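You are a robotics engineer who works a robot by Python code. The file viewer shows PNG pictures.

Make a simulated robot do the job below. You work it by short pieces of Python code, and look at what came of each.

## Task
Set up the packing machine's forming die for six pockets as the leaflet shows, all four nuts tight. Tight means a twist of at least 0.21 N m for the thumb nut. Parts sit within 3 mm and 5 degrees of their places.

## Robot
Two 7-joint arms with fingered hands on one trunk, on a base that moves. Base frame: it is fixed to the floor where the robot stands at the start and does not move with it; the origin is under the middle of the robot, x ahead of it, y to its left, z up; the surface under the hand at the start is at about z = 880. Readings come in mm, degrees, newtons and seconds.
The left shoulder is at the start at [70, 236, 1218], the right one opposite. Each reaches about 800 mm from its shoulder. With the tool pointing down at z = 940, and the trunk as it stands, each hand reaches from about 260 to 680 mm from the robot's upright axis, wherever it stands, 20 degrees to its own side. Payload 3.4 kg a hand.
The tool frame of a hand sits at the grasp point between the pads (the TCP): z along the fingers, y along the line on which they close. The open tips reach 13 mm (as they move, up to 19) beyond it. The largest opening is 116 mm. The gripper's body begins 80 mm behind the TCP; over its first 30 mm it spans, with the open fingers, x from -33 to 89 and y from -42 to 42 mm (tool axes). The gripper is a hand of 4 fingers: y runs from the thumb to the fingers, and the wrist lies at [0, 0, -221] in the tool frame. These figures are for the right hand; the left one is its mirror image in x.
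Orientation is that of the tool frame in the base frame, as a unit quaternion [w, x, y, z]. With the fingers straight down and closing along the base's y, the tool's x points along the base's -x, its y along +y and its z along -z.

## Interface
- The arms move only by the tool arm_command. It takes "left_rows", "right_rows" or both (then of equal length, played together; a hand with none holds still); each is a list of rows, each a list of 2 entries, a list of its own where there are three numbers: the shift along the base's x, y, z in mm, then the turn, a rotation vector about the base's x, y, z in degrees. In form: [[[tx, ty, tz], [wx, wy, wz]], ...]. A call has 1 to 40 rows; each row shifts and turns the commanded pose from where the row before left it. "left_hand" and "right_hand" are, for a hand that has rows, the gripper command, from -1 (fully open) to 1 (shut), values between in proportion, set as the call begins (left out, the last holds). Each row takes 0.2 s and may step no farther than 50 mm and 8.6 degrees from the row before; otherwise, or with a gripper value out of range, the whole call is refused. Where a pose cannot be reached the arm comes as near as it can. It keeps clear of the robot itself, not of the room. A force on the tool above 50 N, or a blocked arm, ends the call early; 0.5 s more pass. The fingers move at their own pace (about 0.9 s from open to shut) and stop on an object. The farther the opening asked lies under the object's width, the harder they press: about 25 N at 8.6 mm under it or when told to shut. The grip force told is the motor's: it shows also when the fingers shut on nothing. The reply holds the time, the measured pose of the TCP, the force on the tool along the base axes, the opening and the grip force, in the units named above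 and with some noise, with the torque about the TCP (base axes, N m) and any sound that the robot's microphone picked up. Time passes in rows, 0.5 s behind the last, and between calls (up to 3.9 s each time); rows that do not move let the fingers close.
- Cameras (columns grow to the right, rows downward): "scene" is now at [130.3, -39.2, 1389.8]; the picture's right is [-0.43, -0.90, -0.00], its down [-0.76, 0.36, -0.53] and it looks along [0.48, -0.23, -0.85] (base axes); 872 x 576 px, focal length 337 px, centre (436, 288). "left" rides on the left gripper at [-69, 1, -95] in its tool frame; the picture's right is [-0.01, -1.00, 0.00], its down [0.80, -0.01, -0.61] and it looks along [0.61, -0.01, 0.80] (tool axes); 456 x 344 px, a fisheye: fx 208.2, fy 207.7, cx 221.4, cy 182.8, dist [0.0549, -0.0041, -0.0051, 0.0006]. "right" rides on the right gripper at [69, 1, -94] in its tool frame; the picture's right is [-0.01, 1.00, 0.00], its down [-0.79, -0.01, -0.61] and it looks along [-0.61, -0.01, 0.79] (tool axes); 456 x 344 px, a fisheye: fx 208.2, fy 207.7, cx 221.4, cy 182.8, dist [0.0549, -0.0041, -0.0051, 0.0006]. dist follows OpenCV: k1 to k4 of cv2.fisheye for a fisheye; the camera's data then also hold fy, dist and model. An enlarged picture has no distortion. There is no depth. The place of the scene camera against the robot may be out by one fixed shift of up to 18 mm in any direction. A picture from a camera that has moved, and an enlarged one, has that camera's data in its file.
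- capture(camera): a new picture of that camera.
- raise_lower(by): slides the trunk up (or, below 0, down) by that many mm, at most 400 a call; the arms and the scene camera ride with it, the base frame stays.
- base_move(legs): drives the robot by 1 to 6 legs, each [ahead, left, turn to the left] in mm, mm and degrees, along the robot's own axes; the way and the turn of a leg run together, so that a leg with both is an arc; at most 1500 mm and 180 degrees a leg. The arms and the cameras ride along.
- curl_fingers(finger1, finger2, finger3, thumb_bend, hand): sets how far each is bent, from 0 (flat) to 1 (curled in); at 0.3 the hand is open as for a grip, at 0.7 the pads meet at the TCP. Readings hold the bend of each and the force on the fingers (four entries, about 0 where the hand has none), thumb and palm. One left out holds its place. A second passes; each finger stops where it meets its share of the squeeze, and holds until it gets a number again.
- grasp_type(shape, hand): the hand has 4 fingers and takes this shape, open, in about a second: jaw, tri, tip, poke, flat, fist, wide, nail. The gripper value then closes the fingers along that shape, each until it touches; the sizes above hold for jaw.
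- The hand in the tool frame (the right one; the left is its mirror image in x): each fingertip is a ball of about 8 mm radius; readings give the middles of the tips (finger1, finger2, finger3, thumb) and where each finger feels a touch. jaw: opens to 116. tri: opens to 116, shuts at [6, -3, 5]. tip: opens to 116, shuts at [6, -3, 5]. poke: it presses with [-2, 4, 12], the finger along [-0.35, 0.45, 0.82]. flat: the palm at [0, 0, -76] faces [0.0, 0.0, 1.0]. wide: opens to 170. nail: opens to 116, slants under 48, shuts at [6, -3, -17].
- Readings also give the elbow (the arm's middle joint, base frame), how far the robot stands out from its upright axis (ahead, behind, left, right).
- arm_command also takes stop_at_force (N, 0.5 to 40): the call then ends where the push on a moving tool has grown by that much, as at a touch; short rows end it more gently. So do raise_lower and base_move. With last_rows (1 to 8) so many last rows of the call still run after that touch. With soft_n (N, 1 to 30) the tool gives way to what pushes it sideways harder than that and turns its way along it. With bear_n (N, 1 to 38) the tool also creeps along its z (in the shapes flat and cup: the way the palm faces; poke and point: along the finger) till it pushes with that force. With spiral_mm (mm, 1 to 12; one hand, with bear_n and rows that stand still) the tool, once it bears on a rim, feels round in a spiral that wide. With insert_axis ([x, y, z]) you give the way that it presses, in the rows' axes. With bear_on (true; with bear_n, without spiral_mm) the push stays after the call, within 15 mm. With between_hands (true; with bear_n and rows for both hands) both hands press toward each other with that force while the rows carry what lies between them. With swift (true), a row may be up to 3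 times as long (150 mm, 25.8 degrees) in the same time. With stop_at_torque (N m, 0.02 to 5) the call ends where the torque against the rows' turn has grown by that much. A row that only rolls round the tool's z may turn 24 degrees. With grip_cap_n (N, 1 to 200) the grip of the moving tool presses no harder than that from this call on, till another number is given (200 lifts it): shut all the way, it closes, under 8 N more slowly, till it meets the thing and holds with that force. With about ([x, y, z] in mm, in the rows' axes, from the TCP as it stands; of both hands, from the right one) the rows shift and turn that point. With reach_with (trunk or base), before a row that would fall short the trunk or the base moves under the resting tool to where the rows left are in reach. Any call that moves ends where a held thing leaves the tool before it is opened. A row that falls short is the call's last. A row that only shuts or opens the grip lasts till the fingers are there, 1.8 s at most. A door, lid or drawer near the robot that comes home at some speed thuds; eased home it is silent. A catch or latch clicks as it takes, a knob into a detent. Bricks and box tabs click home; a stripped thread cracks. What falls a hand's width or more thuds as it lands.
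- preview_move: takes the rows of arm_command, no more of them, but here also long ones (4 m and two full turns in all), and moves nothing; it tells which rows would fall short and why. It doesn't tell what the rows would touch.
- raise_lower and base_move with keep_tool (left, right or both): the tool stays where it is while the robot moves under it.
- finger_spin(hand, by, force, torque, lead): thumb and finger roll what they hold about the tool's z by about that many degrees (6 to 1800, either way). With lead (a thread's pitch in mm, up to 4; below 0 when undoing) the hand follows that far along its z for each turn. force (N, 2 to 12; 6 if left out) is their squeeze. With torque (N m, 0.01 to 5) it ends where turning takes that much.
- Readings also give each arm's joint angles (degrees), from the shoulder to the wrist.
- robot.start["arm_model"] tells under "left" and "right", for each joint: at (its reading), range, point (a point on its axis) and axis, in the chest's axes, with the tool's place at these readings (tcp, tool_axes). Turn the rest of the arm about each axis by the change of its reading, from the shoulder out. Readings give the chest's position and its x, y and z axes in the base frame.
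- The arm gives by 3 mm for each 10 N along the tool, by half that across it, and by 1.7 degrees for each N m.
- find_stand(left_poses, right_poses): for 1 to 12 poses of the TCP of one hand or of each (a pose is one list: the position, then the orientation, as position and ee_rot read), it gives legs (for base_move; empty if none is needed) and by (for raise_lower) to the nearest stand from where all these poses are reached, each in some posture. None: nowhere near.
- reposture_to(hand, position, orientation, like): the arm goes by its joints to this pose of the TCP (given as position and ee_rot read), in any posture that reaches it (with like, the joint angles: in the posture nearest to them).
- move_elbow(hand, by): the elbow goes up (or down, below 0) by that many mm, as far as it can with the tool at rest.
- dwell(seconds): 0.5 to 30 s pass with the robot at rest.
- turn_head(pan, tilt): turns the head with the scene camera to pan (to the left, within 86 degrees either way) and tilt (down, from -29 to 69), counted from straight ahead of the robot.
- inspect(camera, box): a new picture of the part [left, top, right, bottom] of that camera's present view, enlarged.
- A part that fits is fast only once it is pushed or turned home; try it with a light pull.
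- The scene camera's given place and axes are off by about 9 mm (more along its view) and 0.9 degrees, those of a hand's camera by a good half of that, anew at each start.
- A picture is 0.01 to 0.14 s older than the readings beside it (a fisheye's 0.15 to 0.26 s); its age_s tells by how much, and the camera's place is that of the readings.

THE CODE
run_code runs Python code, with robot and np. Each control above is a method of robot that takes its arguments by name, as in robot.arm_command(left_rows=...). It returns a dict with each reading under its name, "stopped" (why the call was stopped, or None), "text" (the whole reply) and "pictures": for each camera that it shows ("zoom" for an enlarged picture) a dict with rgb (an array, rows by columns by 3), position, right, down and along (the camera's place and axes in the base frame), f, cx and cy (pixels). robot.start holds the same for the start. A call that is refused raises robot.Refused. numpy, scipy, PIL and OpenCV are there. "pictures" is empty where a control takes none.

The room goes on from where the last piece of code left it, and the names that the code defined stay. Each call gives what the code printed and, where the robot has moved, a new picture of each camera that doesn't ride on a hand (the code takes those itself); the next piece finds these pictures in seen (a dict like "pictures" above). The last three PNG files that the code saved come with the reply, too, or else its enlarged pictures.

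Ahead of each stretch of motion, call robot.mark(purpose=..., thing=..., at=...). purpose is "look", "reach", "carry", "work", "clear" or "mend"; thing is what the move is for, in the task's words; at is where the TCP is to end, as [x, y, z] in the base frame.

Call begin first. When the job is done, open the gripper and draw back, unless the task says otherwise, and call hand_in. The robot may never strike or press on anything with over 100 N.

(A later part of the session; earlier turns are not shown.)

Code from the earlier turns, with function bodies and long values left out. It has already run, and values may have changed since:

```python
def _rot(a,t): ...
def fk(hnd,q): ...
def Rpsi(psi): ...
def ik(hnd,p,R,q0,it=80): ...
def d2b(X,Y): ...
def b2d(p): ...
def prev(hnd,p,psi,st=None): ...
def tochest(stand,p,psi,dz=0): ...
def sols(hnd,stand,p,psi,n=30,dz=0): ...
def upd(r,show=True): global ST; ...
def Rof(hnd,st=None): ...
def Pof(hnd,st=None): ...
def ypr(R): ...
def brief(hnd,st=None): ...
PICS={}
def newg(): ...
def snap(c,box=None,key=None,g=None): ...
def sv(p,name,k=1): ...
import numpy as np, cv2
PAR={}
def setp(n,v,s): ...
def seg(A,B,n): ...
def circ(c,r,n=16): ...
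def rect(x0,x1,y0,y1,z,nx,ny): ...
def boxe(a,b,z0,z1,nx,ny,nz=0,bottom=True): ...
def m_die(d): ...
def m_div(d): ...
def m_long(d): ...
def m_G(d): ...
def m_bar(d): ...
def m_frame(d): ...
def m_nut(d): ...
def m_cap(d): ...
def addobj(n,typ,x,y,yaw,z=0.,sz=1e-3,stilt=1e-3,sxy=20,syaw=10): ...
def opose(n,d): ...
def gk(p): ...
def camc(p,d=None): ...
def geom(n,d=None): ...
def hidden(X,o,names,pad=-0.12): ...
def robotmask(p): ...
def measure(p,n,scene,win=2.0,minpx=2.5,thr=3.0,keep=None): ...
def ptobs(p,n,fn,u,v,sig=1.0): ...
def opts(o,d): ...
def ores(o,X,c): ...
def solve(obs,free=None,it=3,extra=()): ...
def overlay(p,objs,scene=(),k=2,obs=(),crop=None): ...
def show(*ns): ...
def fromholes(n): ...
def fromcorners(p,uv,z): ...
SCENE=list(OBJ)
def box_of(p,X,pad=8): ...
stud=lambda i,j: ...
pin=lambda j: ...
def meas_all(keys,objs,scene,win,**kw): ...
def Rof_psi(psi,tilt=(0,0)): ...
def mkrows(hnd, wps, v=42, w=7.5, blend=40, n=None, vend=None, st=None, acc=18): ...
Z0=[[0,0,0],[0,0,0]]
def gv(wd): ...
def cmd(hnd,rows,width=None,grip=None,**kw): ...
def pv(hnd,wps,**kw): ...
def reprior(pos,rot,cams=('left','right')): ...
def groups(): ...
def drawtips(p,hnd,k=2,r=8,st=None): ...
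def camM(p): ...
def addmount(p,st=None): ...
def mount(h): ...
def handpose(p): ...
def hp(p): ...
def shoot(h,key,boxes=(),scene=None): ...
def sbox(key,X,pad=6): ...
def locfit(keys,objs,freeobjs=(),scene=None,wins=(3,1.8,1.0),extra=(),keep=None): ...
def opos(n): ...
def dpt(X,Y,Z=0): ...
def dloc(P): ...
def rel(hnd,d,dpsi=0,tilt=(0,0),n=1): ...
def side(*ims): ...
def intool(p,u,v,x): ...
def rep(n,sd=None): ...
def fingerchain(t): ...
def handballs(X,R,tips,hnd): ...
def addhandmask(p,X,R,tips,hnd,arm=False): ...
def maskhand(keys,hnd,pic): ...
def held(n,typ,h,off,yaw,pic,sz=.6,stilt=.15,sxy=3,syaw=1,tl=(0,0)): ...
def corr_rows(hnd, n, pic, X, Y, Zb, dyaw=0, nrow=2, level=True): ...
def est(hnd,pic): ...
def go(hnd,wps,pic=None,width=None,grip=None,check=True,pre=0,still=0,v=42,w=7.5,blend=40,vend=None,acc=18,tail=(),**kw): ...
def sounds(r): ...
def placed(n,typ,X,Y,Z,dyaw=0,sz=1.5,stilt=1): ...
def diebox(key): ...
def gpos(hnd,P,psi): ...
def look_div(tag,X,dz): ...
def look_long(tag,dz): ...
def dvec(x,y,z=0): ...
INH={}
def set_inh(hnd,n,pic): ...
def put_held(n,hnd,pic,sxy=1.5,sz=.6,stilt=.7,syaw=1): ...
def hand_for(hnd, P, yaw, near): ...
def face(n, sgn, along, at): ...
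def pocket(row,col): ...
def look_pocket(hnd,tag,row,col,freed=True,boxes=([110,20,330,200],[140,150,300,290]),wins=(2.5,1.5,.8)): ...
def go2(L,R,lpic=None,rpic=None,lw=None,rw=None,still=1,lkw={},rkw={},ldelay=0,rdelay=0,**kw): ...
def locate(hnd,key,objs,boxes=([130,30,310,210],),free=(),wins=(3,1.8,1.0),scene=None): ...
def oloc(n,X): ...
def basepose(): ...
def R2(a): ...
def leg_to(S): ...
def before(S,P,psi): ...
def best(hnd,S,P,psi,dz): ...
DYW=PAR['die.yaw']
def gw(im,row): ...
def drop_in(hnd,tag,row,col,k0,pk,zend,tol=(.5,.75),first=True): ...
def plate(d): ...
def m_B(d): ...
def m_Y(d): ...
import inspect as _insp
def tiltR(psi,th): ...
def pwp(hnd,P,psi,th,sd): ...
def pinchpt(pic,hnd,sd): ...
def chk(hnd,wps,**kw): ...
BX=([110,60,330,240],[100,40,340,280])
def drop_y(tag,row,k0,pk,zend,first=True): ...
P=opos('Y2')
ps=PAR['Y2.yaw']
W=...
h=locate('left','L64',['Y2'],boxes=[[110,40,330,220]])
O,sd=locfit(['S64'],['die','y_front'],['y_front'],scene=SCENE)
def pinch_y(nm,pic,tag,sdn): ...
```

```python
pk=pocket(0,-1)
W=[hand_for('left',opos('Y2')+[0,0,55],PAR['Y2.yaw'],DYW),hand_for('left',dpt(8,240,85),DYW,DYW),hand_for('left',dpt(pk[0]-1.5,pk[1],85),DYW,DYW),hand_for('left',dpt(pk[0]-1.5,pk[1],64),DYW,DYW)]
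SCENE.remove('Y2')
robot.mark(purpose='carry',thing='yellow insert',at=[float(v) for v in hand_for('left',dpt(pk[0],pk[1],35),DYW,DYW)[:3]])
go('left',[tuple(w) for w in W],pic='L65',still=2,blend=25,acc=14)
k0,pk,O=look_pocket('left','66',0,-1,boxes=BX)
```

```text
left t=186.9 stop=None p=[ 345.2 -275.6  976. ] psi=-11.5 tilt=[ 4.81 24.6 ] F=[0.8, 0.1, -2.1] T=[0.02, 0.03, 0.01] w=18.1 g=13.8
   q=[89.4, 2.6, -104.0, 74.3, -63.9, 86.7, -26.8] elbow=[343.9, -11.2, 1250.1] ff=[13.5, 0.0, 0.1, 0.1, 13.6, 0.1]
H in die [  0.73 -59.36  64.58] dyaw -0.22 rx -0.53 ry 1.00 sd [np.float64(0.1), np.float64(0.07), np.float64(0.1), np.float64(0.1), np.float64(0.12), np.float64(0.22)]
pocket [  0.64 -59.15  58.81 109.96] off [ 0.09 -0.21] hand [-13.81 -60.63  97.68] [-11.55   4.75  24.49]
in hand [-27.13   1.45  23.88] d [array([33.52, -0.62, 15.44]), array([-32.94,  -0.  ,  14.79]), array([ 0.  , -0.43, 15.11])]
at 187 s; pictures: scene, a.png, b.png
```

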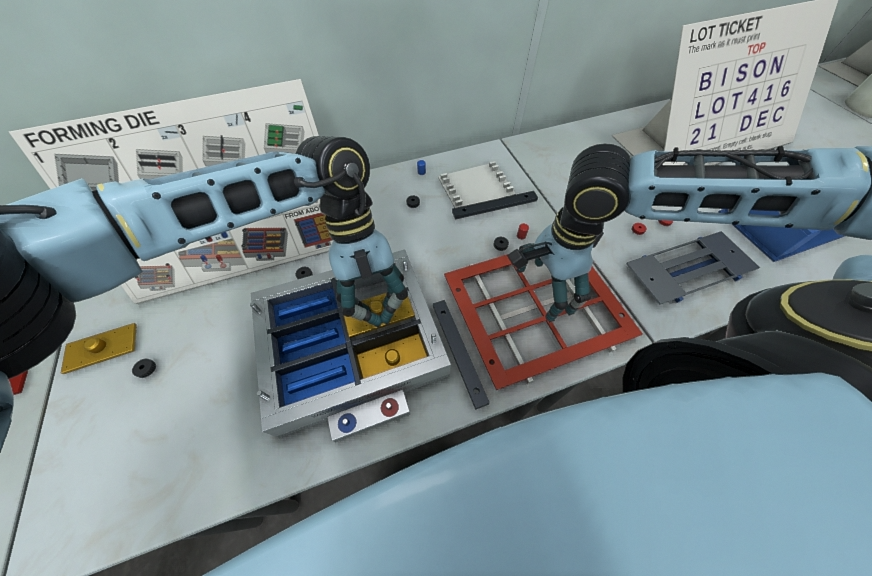

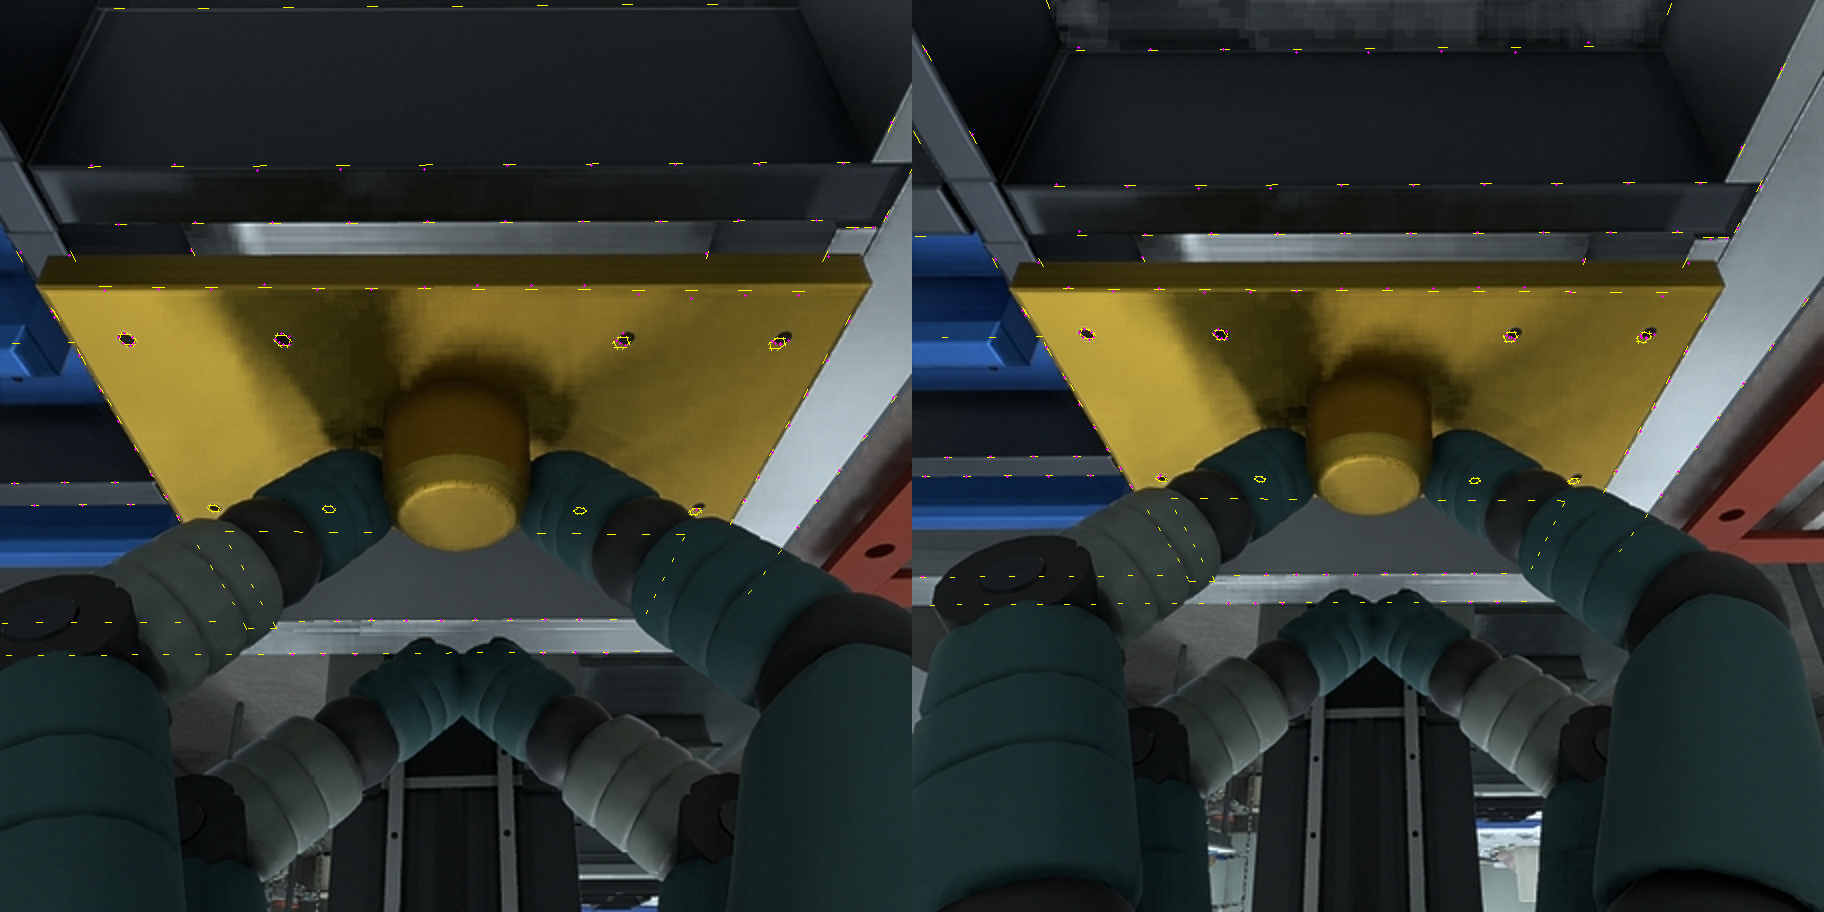

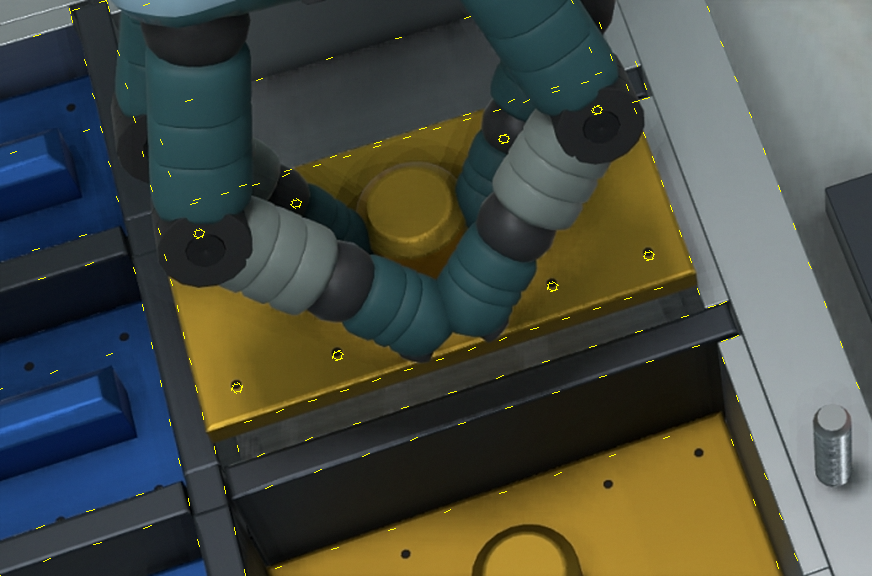

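```python
k0,pk,O=look_pocket('left','66x',0,-1,boxes=BX,wins=(4,3,2,1.2,.8))
```

```text
H in die [  1.7  -59.41  64.97] dyaw 0.05 rx -0.29 ry 0.29 sd [np.float64(0.07), np.float64(0.06), np.float64(0.08), np.float64(0.07), np.float64(0.09), np.float64(0.15)]
pocket [  0.37 -59.22  58.32 109.82] off [ 1.32 -0.19] hand [-13.72 -60.31  97.96] [-11.49   4.6   24.42]
in hand [-27.85   1.12  23.45] d [array([33.34, -0.98, 15.15]), array([-32.94,  -0.  ,  14.85]), array([ 0.1 , -0.58, 16.17])]
at 187 s; pictures: a.png, b.png
```

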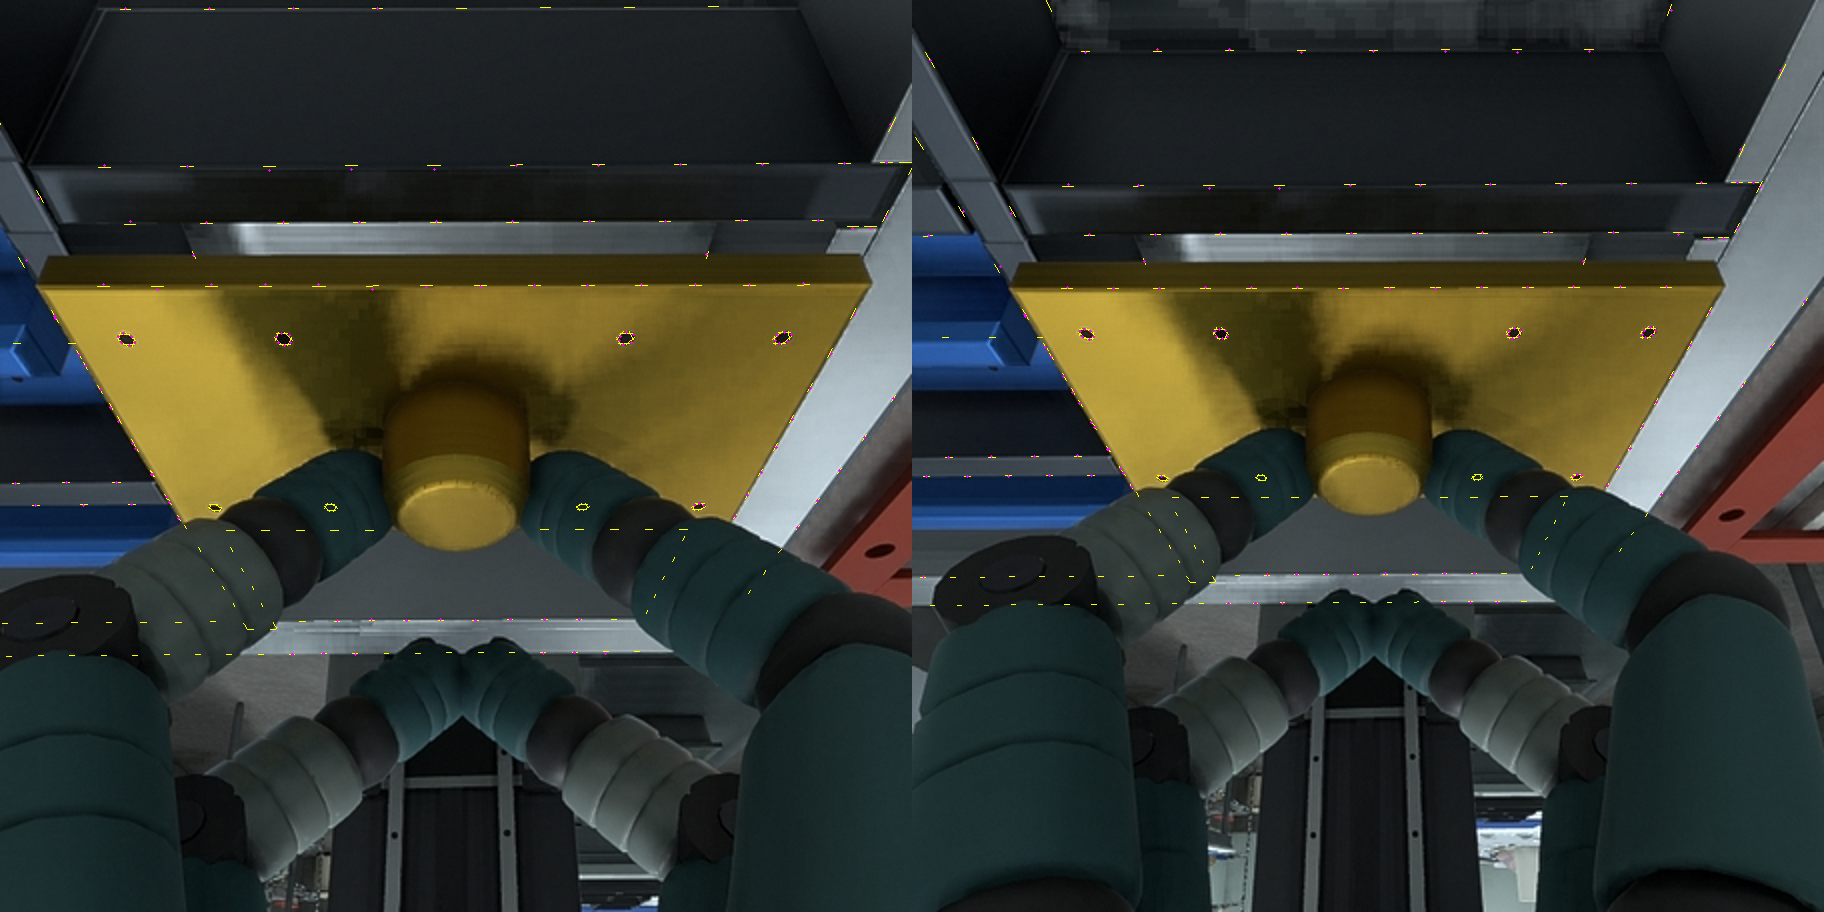

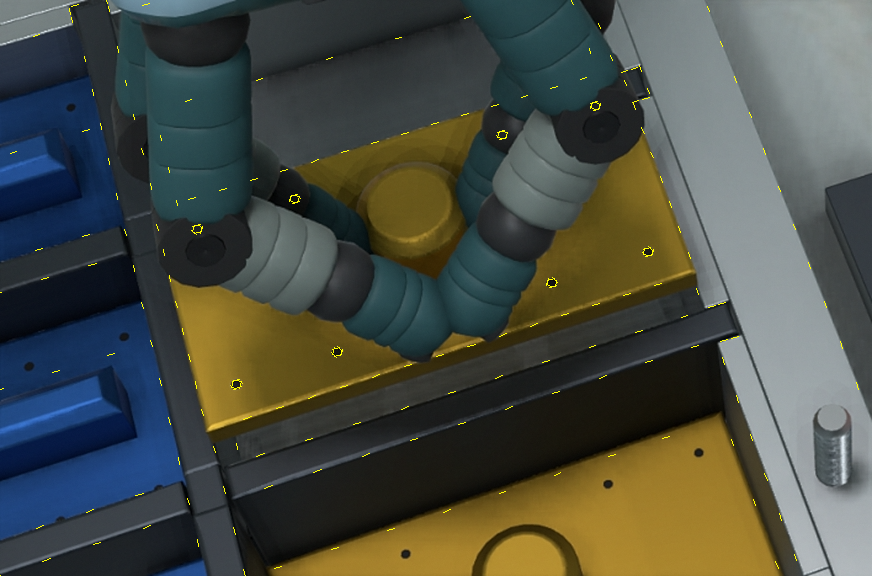

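```python
WN=(4,3,2,1.2,.8)
def drop_y(tag,row,k0,pk,zend,first=True):
    hnd='left'; col=-1
    if first:
        cmd(hnd,corr_rows(hnd,'H',k0,pk[0],pk[1],PAR['die.H']+1.8,level=False)+[Z0]*2)
        k0,pk,O=look_pocket(hnd,tag+'a',row,col,boxes=BX,wins=WN)
    e=dloc(opos('H')); o=e[:2]-pk[:2]; dy=(PAR['H.yaw']-DYW+90)%180-90
    if abs(o[0])+abs(dy)*.9>1.4 or abs(o[1])>1.8: print('NOT centred',o,dy); return k0,pk,False
    D=e[2]-zend; st=[1.0,2.5,3.5]; rest=D-sum(st); n=max(1,int(np.ceil(rest/4.5))); st+=[rest/n]*n
    rows=rel(hnd,dvec(-o[0],-o[1],0),-dy)+[[[0,0,-s],[0,0,0]] for s in st]
    r=cmd(hnd,rows,stop_at_force=4)
    k0='L'+tag+'b'; h=locate(hnd,k0,['die','d1','d2','d3'],boxes=[BX[0]],scene=SCENE); put_held('H',hnd,k0); print('held at',dloc(opos('H')))
    sv(PICS[k0+'_0'],'c.png',2); return k0,pk,True
k0,pk,ok=drop_y('67',0,k0,pk,35)
```

```text
corr [-1.26  0.46 -5.92] [ 0.    0.   -0.05]
left t=188.0 stop=None p=[ 344.6 -276.9  970. ] psi=-11.5 tilt=[ 4.81 24.6 ] F=[-1.2, 0.4, -1.5] T=[-0.03, 0.02, -0.01] w=18.1 g=14.1
   q=[88.8, 2.5, -104.4, 74.1, -64.3, 86.2, -26.9] elbow=[344.4, -10.0, 1243.0] ff=[13.6, 0.1, 0.0, 0.0, 13.7, 0.0]
H in die [  1.03 -59.46  59.42] dyaw 0.03 rx -0.54 ry 0.19 sd [np.float64(0.07), np.float64(0.06), np.float64(0.08), np.float64(0.07), np.float64(0.09), np.float64(0.15)]
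pocket [  0.23 -59.2   58.09 109.86] off [ 0.8  -0.26] hand [-14.33 -60.31  92.5 ] [-11.58   4.79  24.39]
in hand [-27.85   1.02  23.56] d [array([33.06,  0.28, 15.  ]), array([-32.99,  -0.  ,  14.93]), array([ 0.97, -0.51, 15.26])]
left t=190.1 stop=None p=[ 344.  -277.8  944.5] psi=-11.5 tilt=[ 4.81 24.6 ] F=[-0.1, -0.5, -1.5] T=[-0.06, 0.04, -0.04] w=17.7 g=14.3
   q=[86.2, 1.5, -105.9, 72.2, -65.8, 84.4, -28.1] elbow=[342.2, -17.6, 1233.4] ff=[13.6, 0.0, 0.1, 0.0, 13.6, 0.0]
held at [  0.15 -59.56  35.73]
at 190 s; pictures: scene, a.png, b.png, c.png
```

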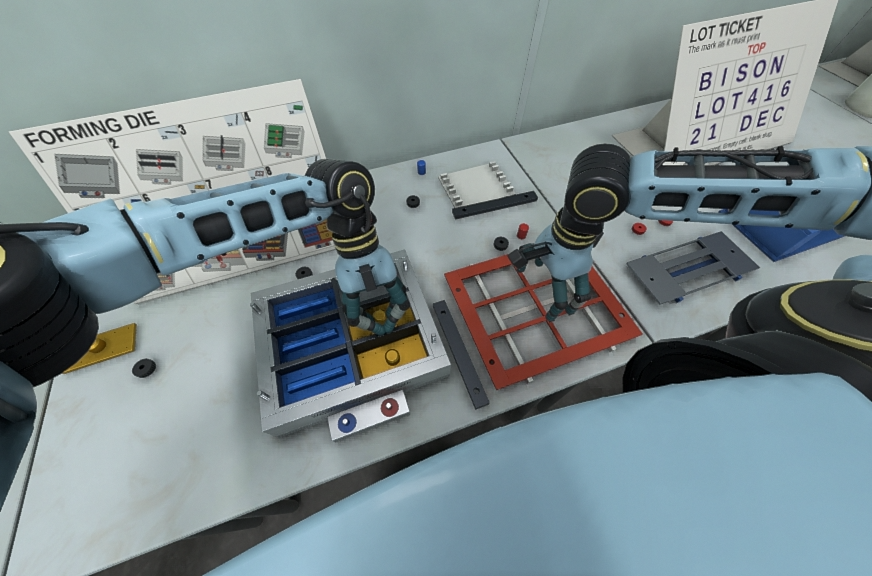

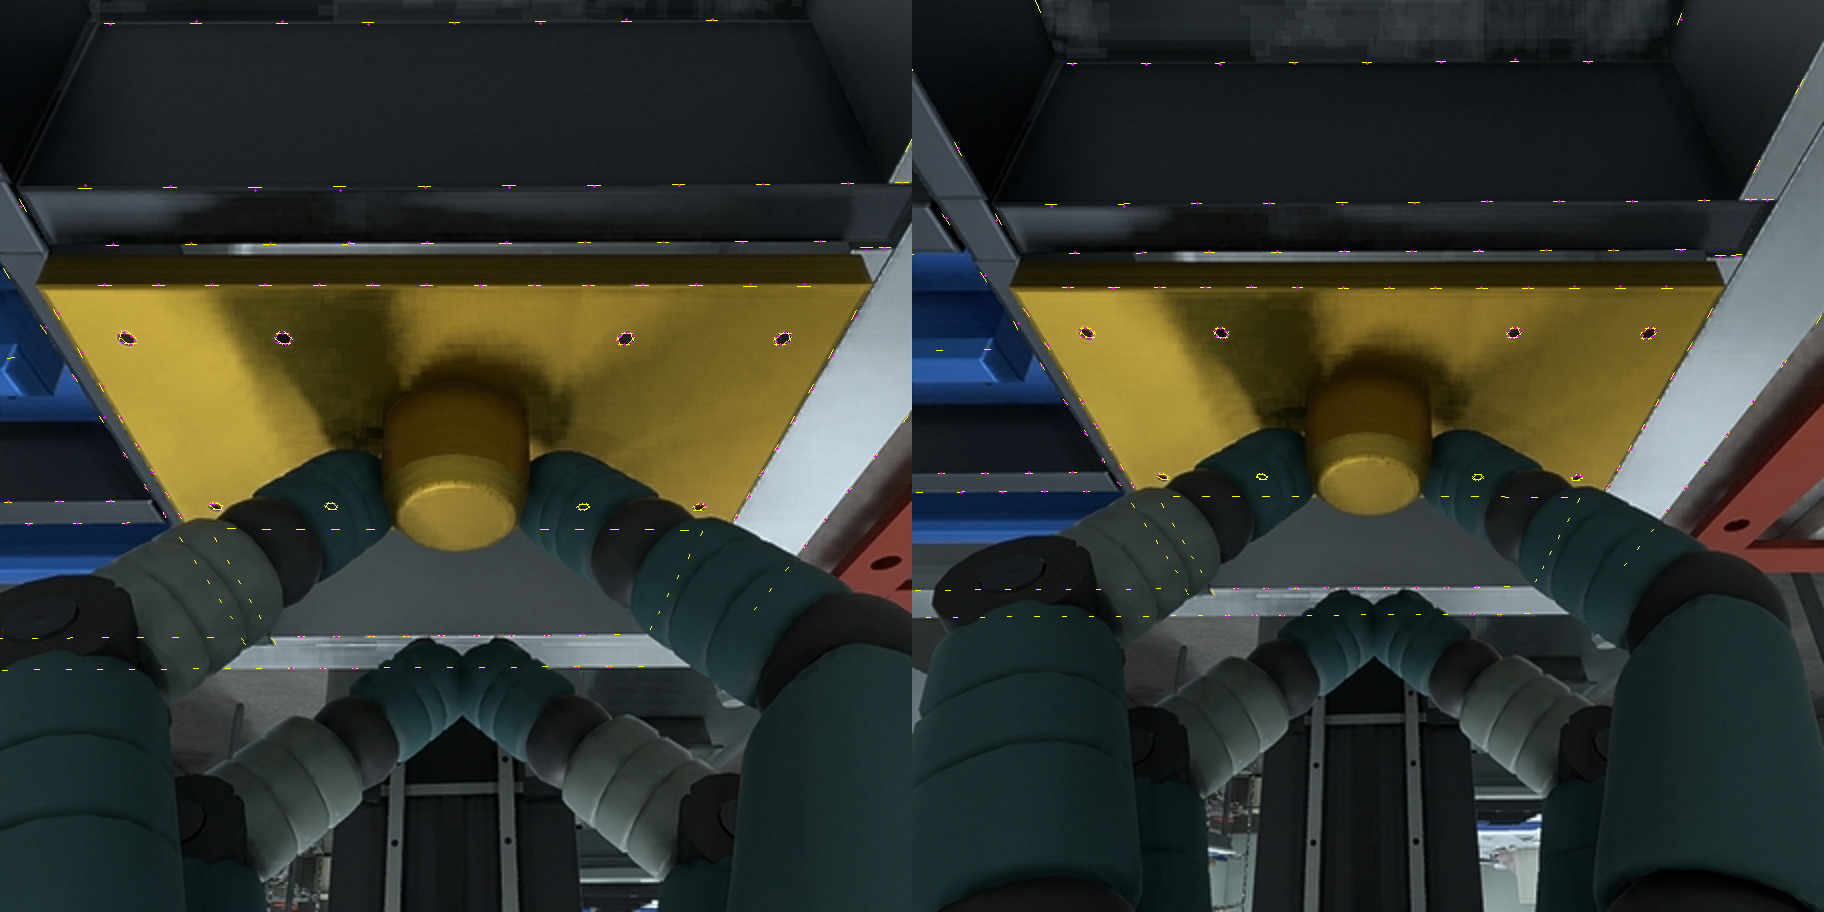

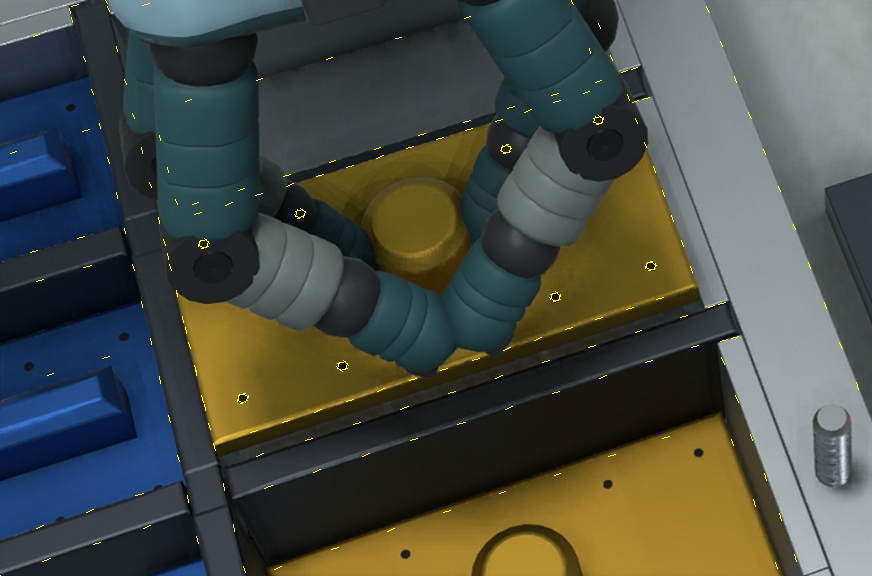

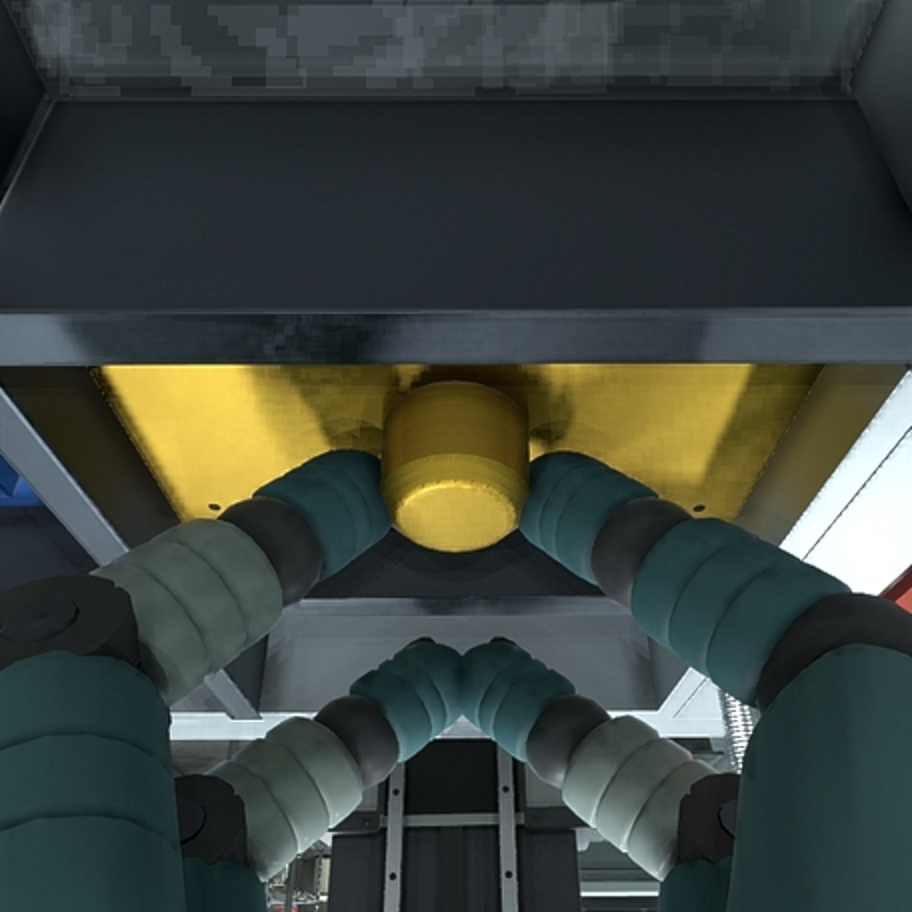

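```python
robot.mark(purpose='clear',thing='yellow insert',at=[float(v) for v in Pof('left')+[0,0,50]])
r=cmd('left',[Z0]*3,width=38)
h=locate('left','L68',['die','d1','d2','d3'],boxes=[BX[0]],scene=SCENE); sv(PICS['L68_0'],'b.png',1)
placed('y_mid','Y',0,-59,14.3)
P=opos('Y1'); ps=PAR['Y1.yaw']; print(dloc(P))
robot.mark(purpose='reach',thing='yellow insert',at=[float(v) for v in pwp('left',P+[0,0,17.3],ps,-25,1)[:3]])
W=[pwp('left',dpt(2,-59,105),DYW,25,-1),pwp('left',dpt(50,230,115),DYW,-10,1),pwp('left',P+[0,0,62],ps,-25,1),pwp('left',P+[0,0,36],ps,-25,1)]
go('left',W,pic='L68',still=2,blend=30)
h=locate('left','L69',['Y1'],boxes=[[110,60,330,260]]); print(h)
print('pinch pt', pinchpt('L69','left',1)-opos('Y1'))
diebox('S69'); O,sd=locfit(['S69'],['die','y_mid'],['y_mid'],scene=SCENE); rep('y_mid',sd)
side(overlay(PICS['L69_0'],['Y1'],SCENE),overlay(PICS['S69'],['y_mid'],SCENE,k=1)).save('a.png')
```

```text
left t=191.6 stop=None p=[ 343.5 -277.7  944.5] psi=-11.5 tilt=[ 4.81 24.6 ] F=[0.0, 0.2, -0.3] T=[-0.03, 0.04, -0.01] w=38.5 g=0.1
   q=[86.2, 1.6, -105.9, 72.4, -65.9, 84.3, -28.0] elbow=[341.3, -16.6, 1231.5] ff=[0.0, 0.1, 0.3, 0.0, 0.1, 0.0]
[136.15 417.33   0.  ]
left t=196.2 stop=None p=[598.5 159.5 929.8] psi=-9.3 tilt=[ -3.83 -24.36] F=[-0.5, -0.2, 1.0] T=[0.03, 0.02, 0.02] w=38.8 g=0.0
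   q=[89.9, 65.1, -114.7, 82.3, -95.3, 41.6, -70.8] elbow=[239.6, 258.8, 1256.9] ff=[0.1, 0.0, 0.0, 0.0, 0.0, 0.0]
[597.98 159.05 929.19  -9.42  -3.91 -24.23]
pinch pt [-2.81  2.31 35.14]
y_mid in die [  0.67 -58.99  12.71] dyaw 0.03 rx -0.01 ry 0.19 sd [np.float64(0.47), np.float64(0.15), np.float64(0.86), np.float64(0.38), np.float64(0.72), np.float64(0.91)]
at 196 s; pictures: scene, b.png, a.png
```

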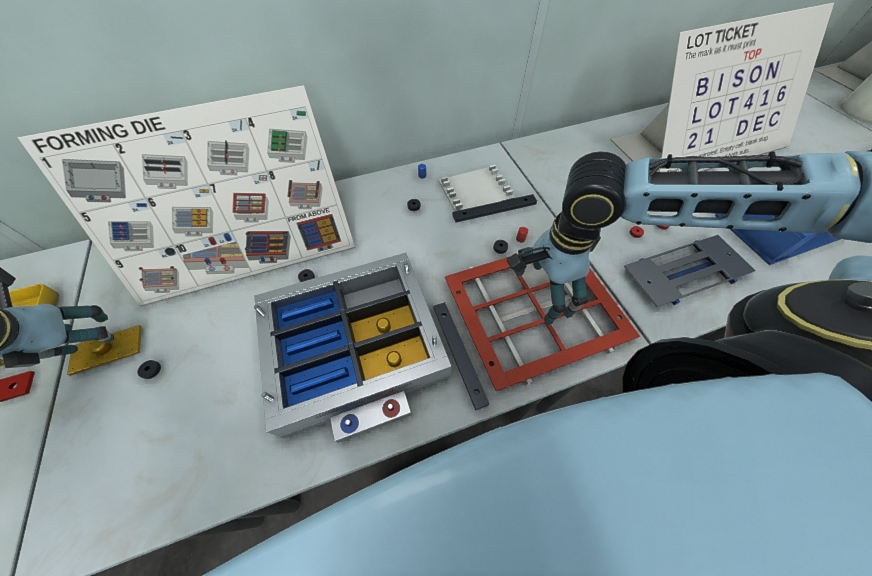

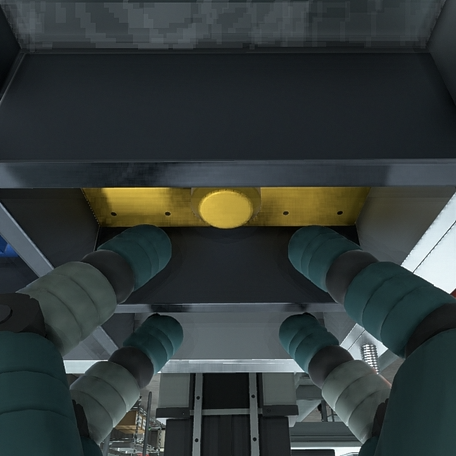

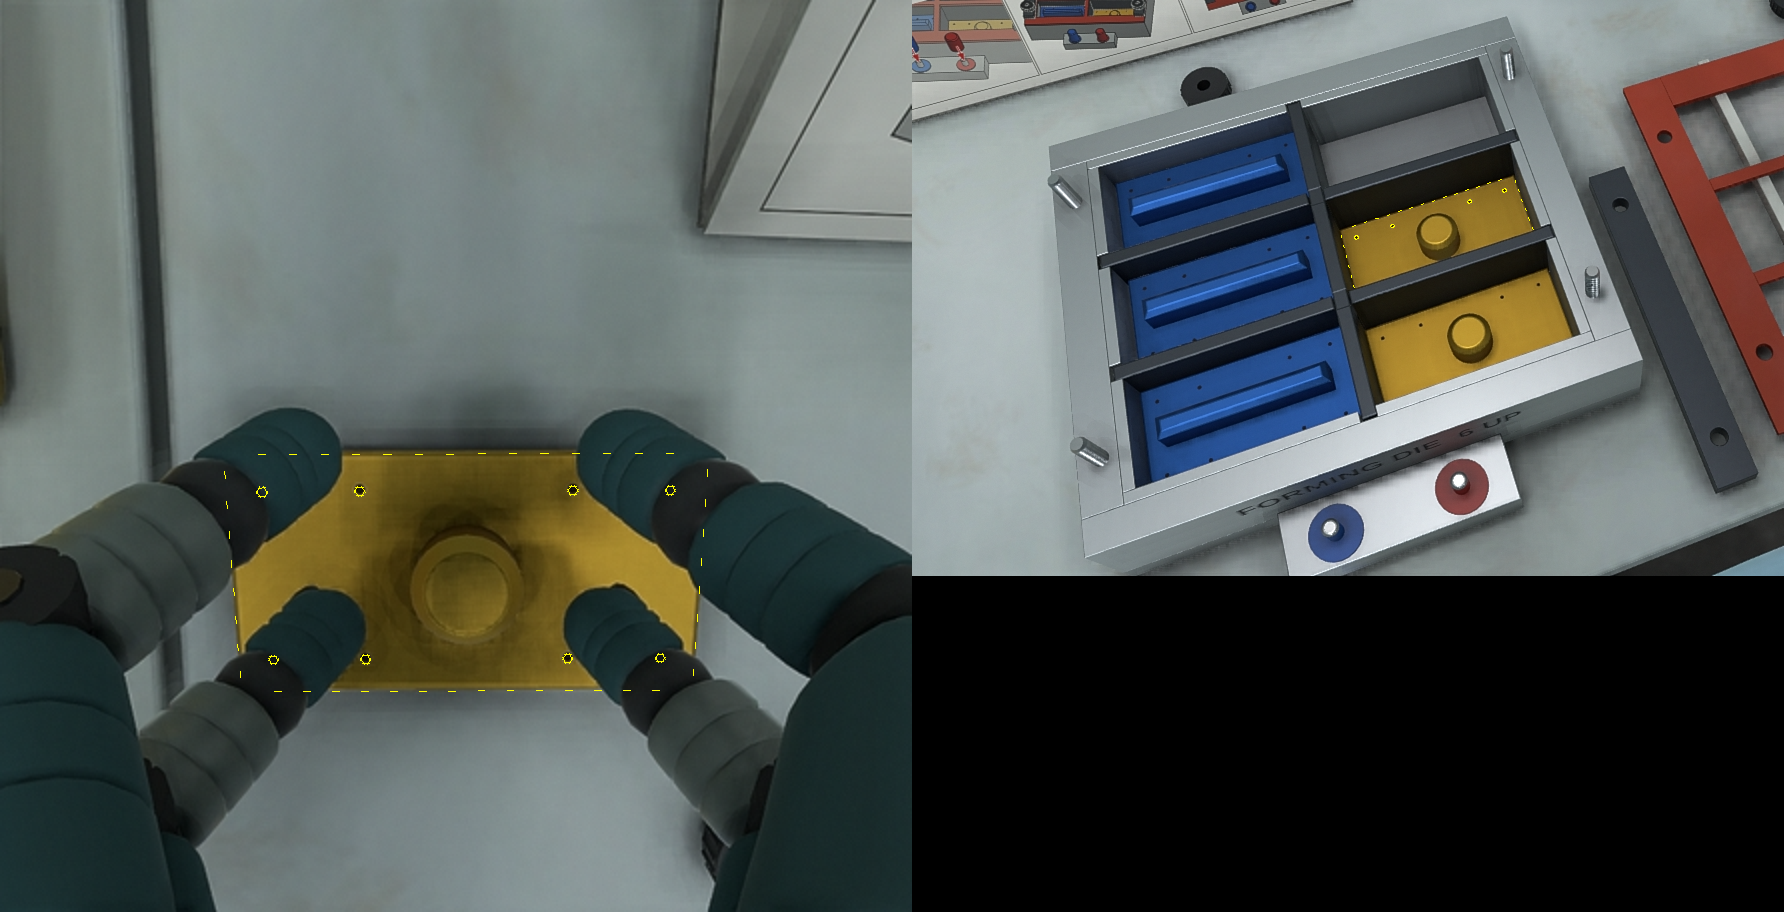

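```python
BX=([110,60,330,260],[100,40,340,280])
ok=pinch_y('Y1','L69','70',1)
```

```text
[  2.81  -2.31 -17.84]
left t=197.3 stop=None p=[601.  156.6 912.7] psi=-9.3 tilt=[ -3.83 -24.36] F=[-0.2, 0.4, -0.3] T=[-0.02, 0.0, 0.0] w=38.8 g=0.2
   q=[87.4, 63.2, -114.9, 80.0, -95.3, 39.2, -70.5] elbow=[246.8, 250.7, 1249.9] ff=[0.1, 0.0, 0.1, 0.0, 0.0, 0.0]
pinch pt [ 0.69 -1.31 16.41]
left t=203.1 stop=None p=[601.2 156.4 912.2] psi=-9.3 tilt=[ -3.83 -24.36] F=[-0.1, -0.3, -1.5] T=[-0.01, -0.01, 0.01] w=17.5 g=14.2
   q=[87.4, 63.1, -114.9, 80.1, -95.4, 39.1, -70.4] elbow=[246.8, 250.7, 1249.9] ff=[0.0, 11.4, 11.4, 0.1, 0.0, 0.0]
[[-18.6, 3.9, -1.1], [18.6, 17.0, 3.9], [18.6, -16.8, 3.8], [-18.6, -8.2, 1.4]] [0.0, 11.4, 11.4, 0.1, 0.0, 0.0]
pinch pt [ 3.33 -0.43 16.38]
[28.88  1.33 21.98]
at 204 s; pictures: scene, a.png
```

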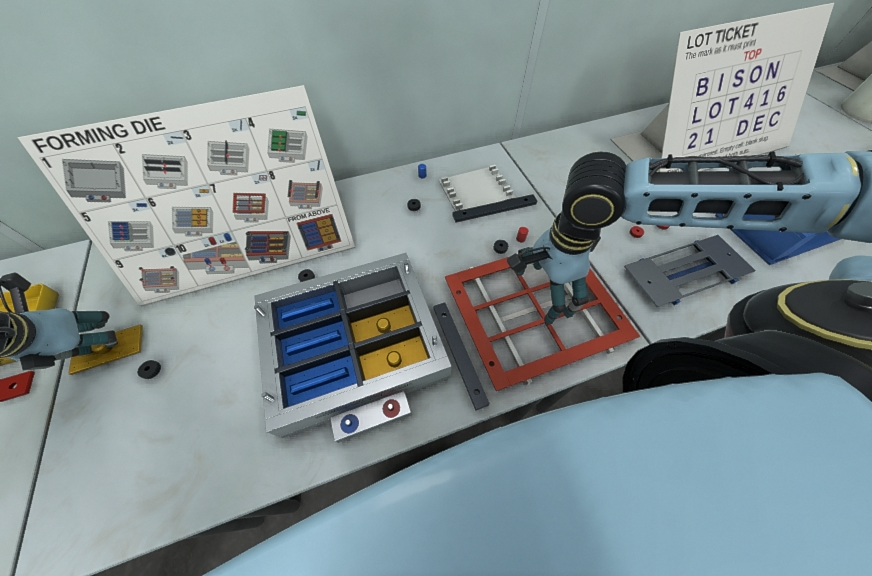

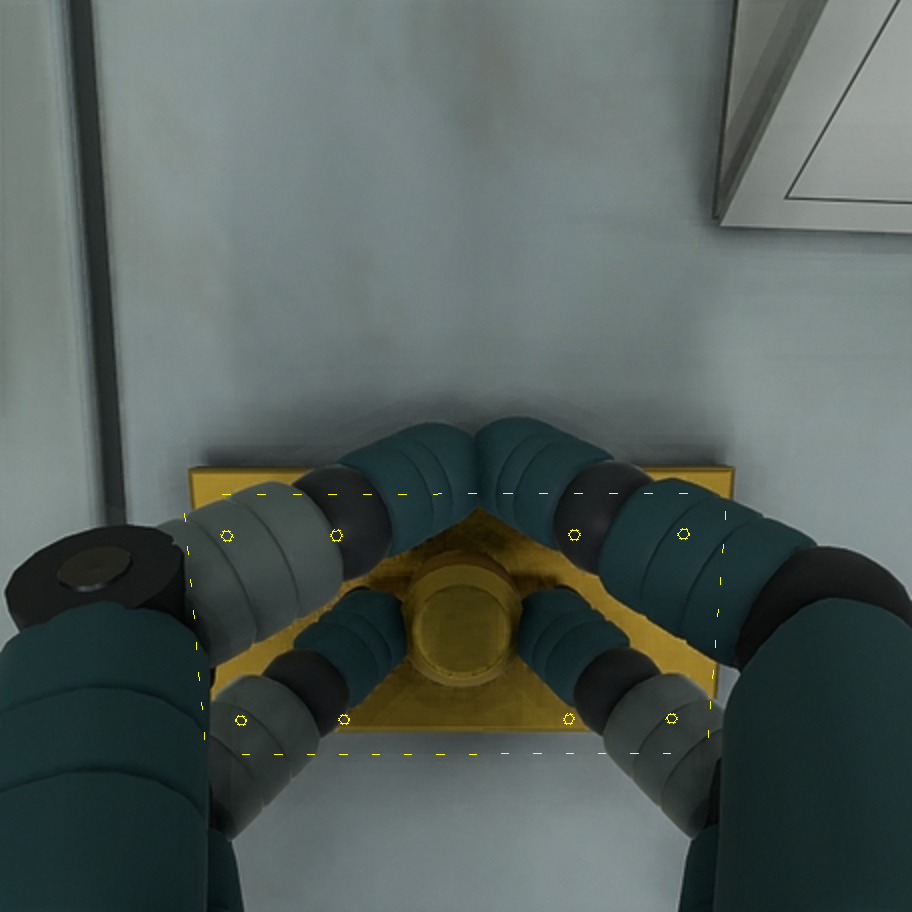

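```python
ga,gb=gk(PICS['L70a']),gk(PICS['L70']); print(ga,gb)
print({k:round(v,2) for k,v in PAR.items() if k.startswith(str(ga)) or k.startswith(str(gb))})
print(hp(PICS['L70a']),hp(PICS['L70']))
overlay(PICS['L70a_0'],['Y1'],SCENE).save('a.png')
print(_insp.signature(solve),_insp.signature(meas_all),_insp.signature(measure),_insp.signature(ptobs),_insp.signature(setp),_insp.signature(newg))
```

```text
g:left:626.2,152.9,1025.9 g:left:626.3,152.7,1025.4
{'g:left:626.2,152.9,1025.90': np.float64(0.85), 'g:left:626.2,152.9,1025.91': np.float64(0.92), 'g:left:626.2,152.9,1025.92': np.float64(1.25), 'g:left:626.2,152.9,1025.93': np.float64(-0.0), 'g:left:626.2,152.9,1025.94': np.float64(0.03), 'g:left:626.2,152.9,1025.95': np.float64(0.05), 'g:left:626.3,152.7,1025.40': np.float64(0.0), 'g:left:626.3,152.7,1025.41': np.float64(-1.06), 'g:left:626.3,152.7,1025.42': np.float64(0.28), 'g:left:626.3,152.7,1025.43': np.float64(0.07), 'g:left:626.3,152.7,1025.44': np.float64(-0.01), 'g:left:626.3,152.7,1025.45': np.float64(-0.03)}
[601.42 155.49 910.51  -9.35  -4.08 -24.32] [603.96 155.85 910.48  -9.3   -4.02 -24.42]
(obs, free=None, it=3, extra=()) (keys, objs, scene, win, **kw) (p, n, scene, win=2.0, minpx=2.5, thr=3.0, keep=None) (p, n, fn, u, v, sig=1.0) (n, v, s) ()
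at 204 s; pictures: a.png
```

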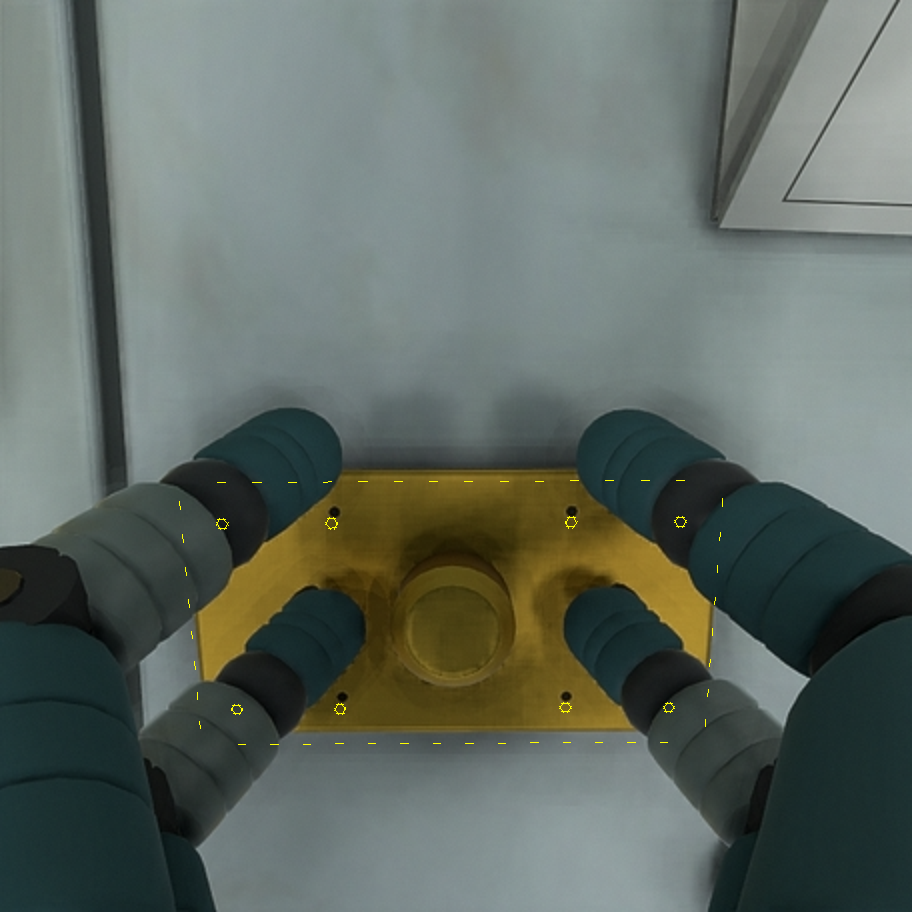

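```python
def carry_g(a,b):
    ga,gb=gk(PICS[a]),gk(PICS[b])
    for i in range(6): PAR[gb+str(i)]=PAR[ga+str(i)]
print([round(PAR[gk(PICS['L69'])+str(i)],2) for i in range(6)])
carry_g('L69','L70a'); O,sd=locfit(['L70a','L70a_0'],['Y1'],wins=(3,2,1.2,.8)); print(hp(PICS['L70a']), oloc('Y1',pinchpt('L70a','left',1)))
set_inh('left','Y1','L70a'); print(INH['left'][2])
# now the held plate in the closed picture: hand pose carried over, plate free
carry_g('L70a','L70'); put_held('H','left','L70a'); print(opos('H'),opos('Y1'))
side(overlay(PICS['L70a_0'],['Y1'],SCENE),overlay(PICS['L70_0'],['Y1'],SCENE)).save('a.png')
```

```text
[np.float64(-0.29), np.float64(2.01), np.float64(0.1), np.float64(-0.15), np.float64(-0.03), np.float64(0.08)]
[599.51 156.11 911.96  -9.26  -3.98 -24.16] [-1.18 -0.9  17.92]
[25.35  1.82 25.3 ]
[587.37 159.9  878.42] [587.37 159.9  878.42]
at 204 s; pictures: a.png
```

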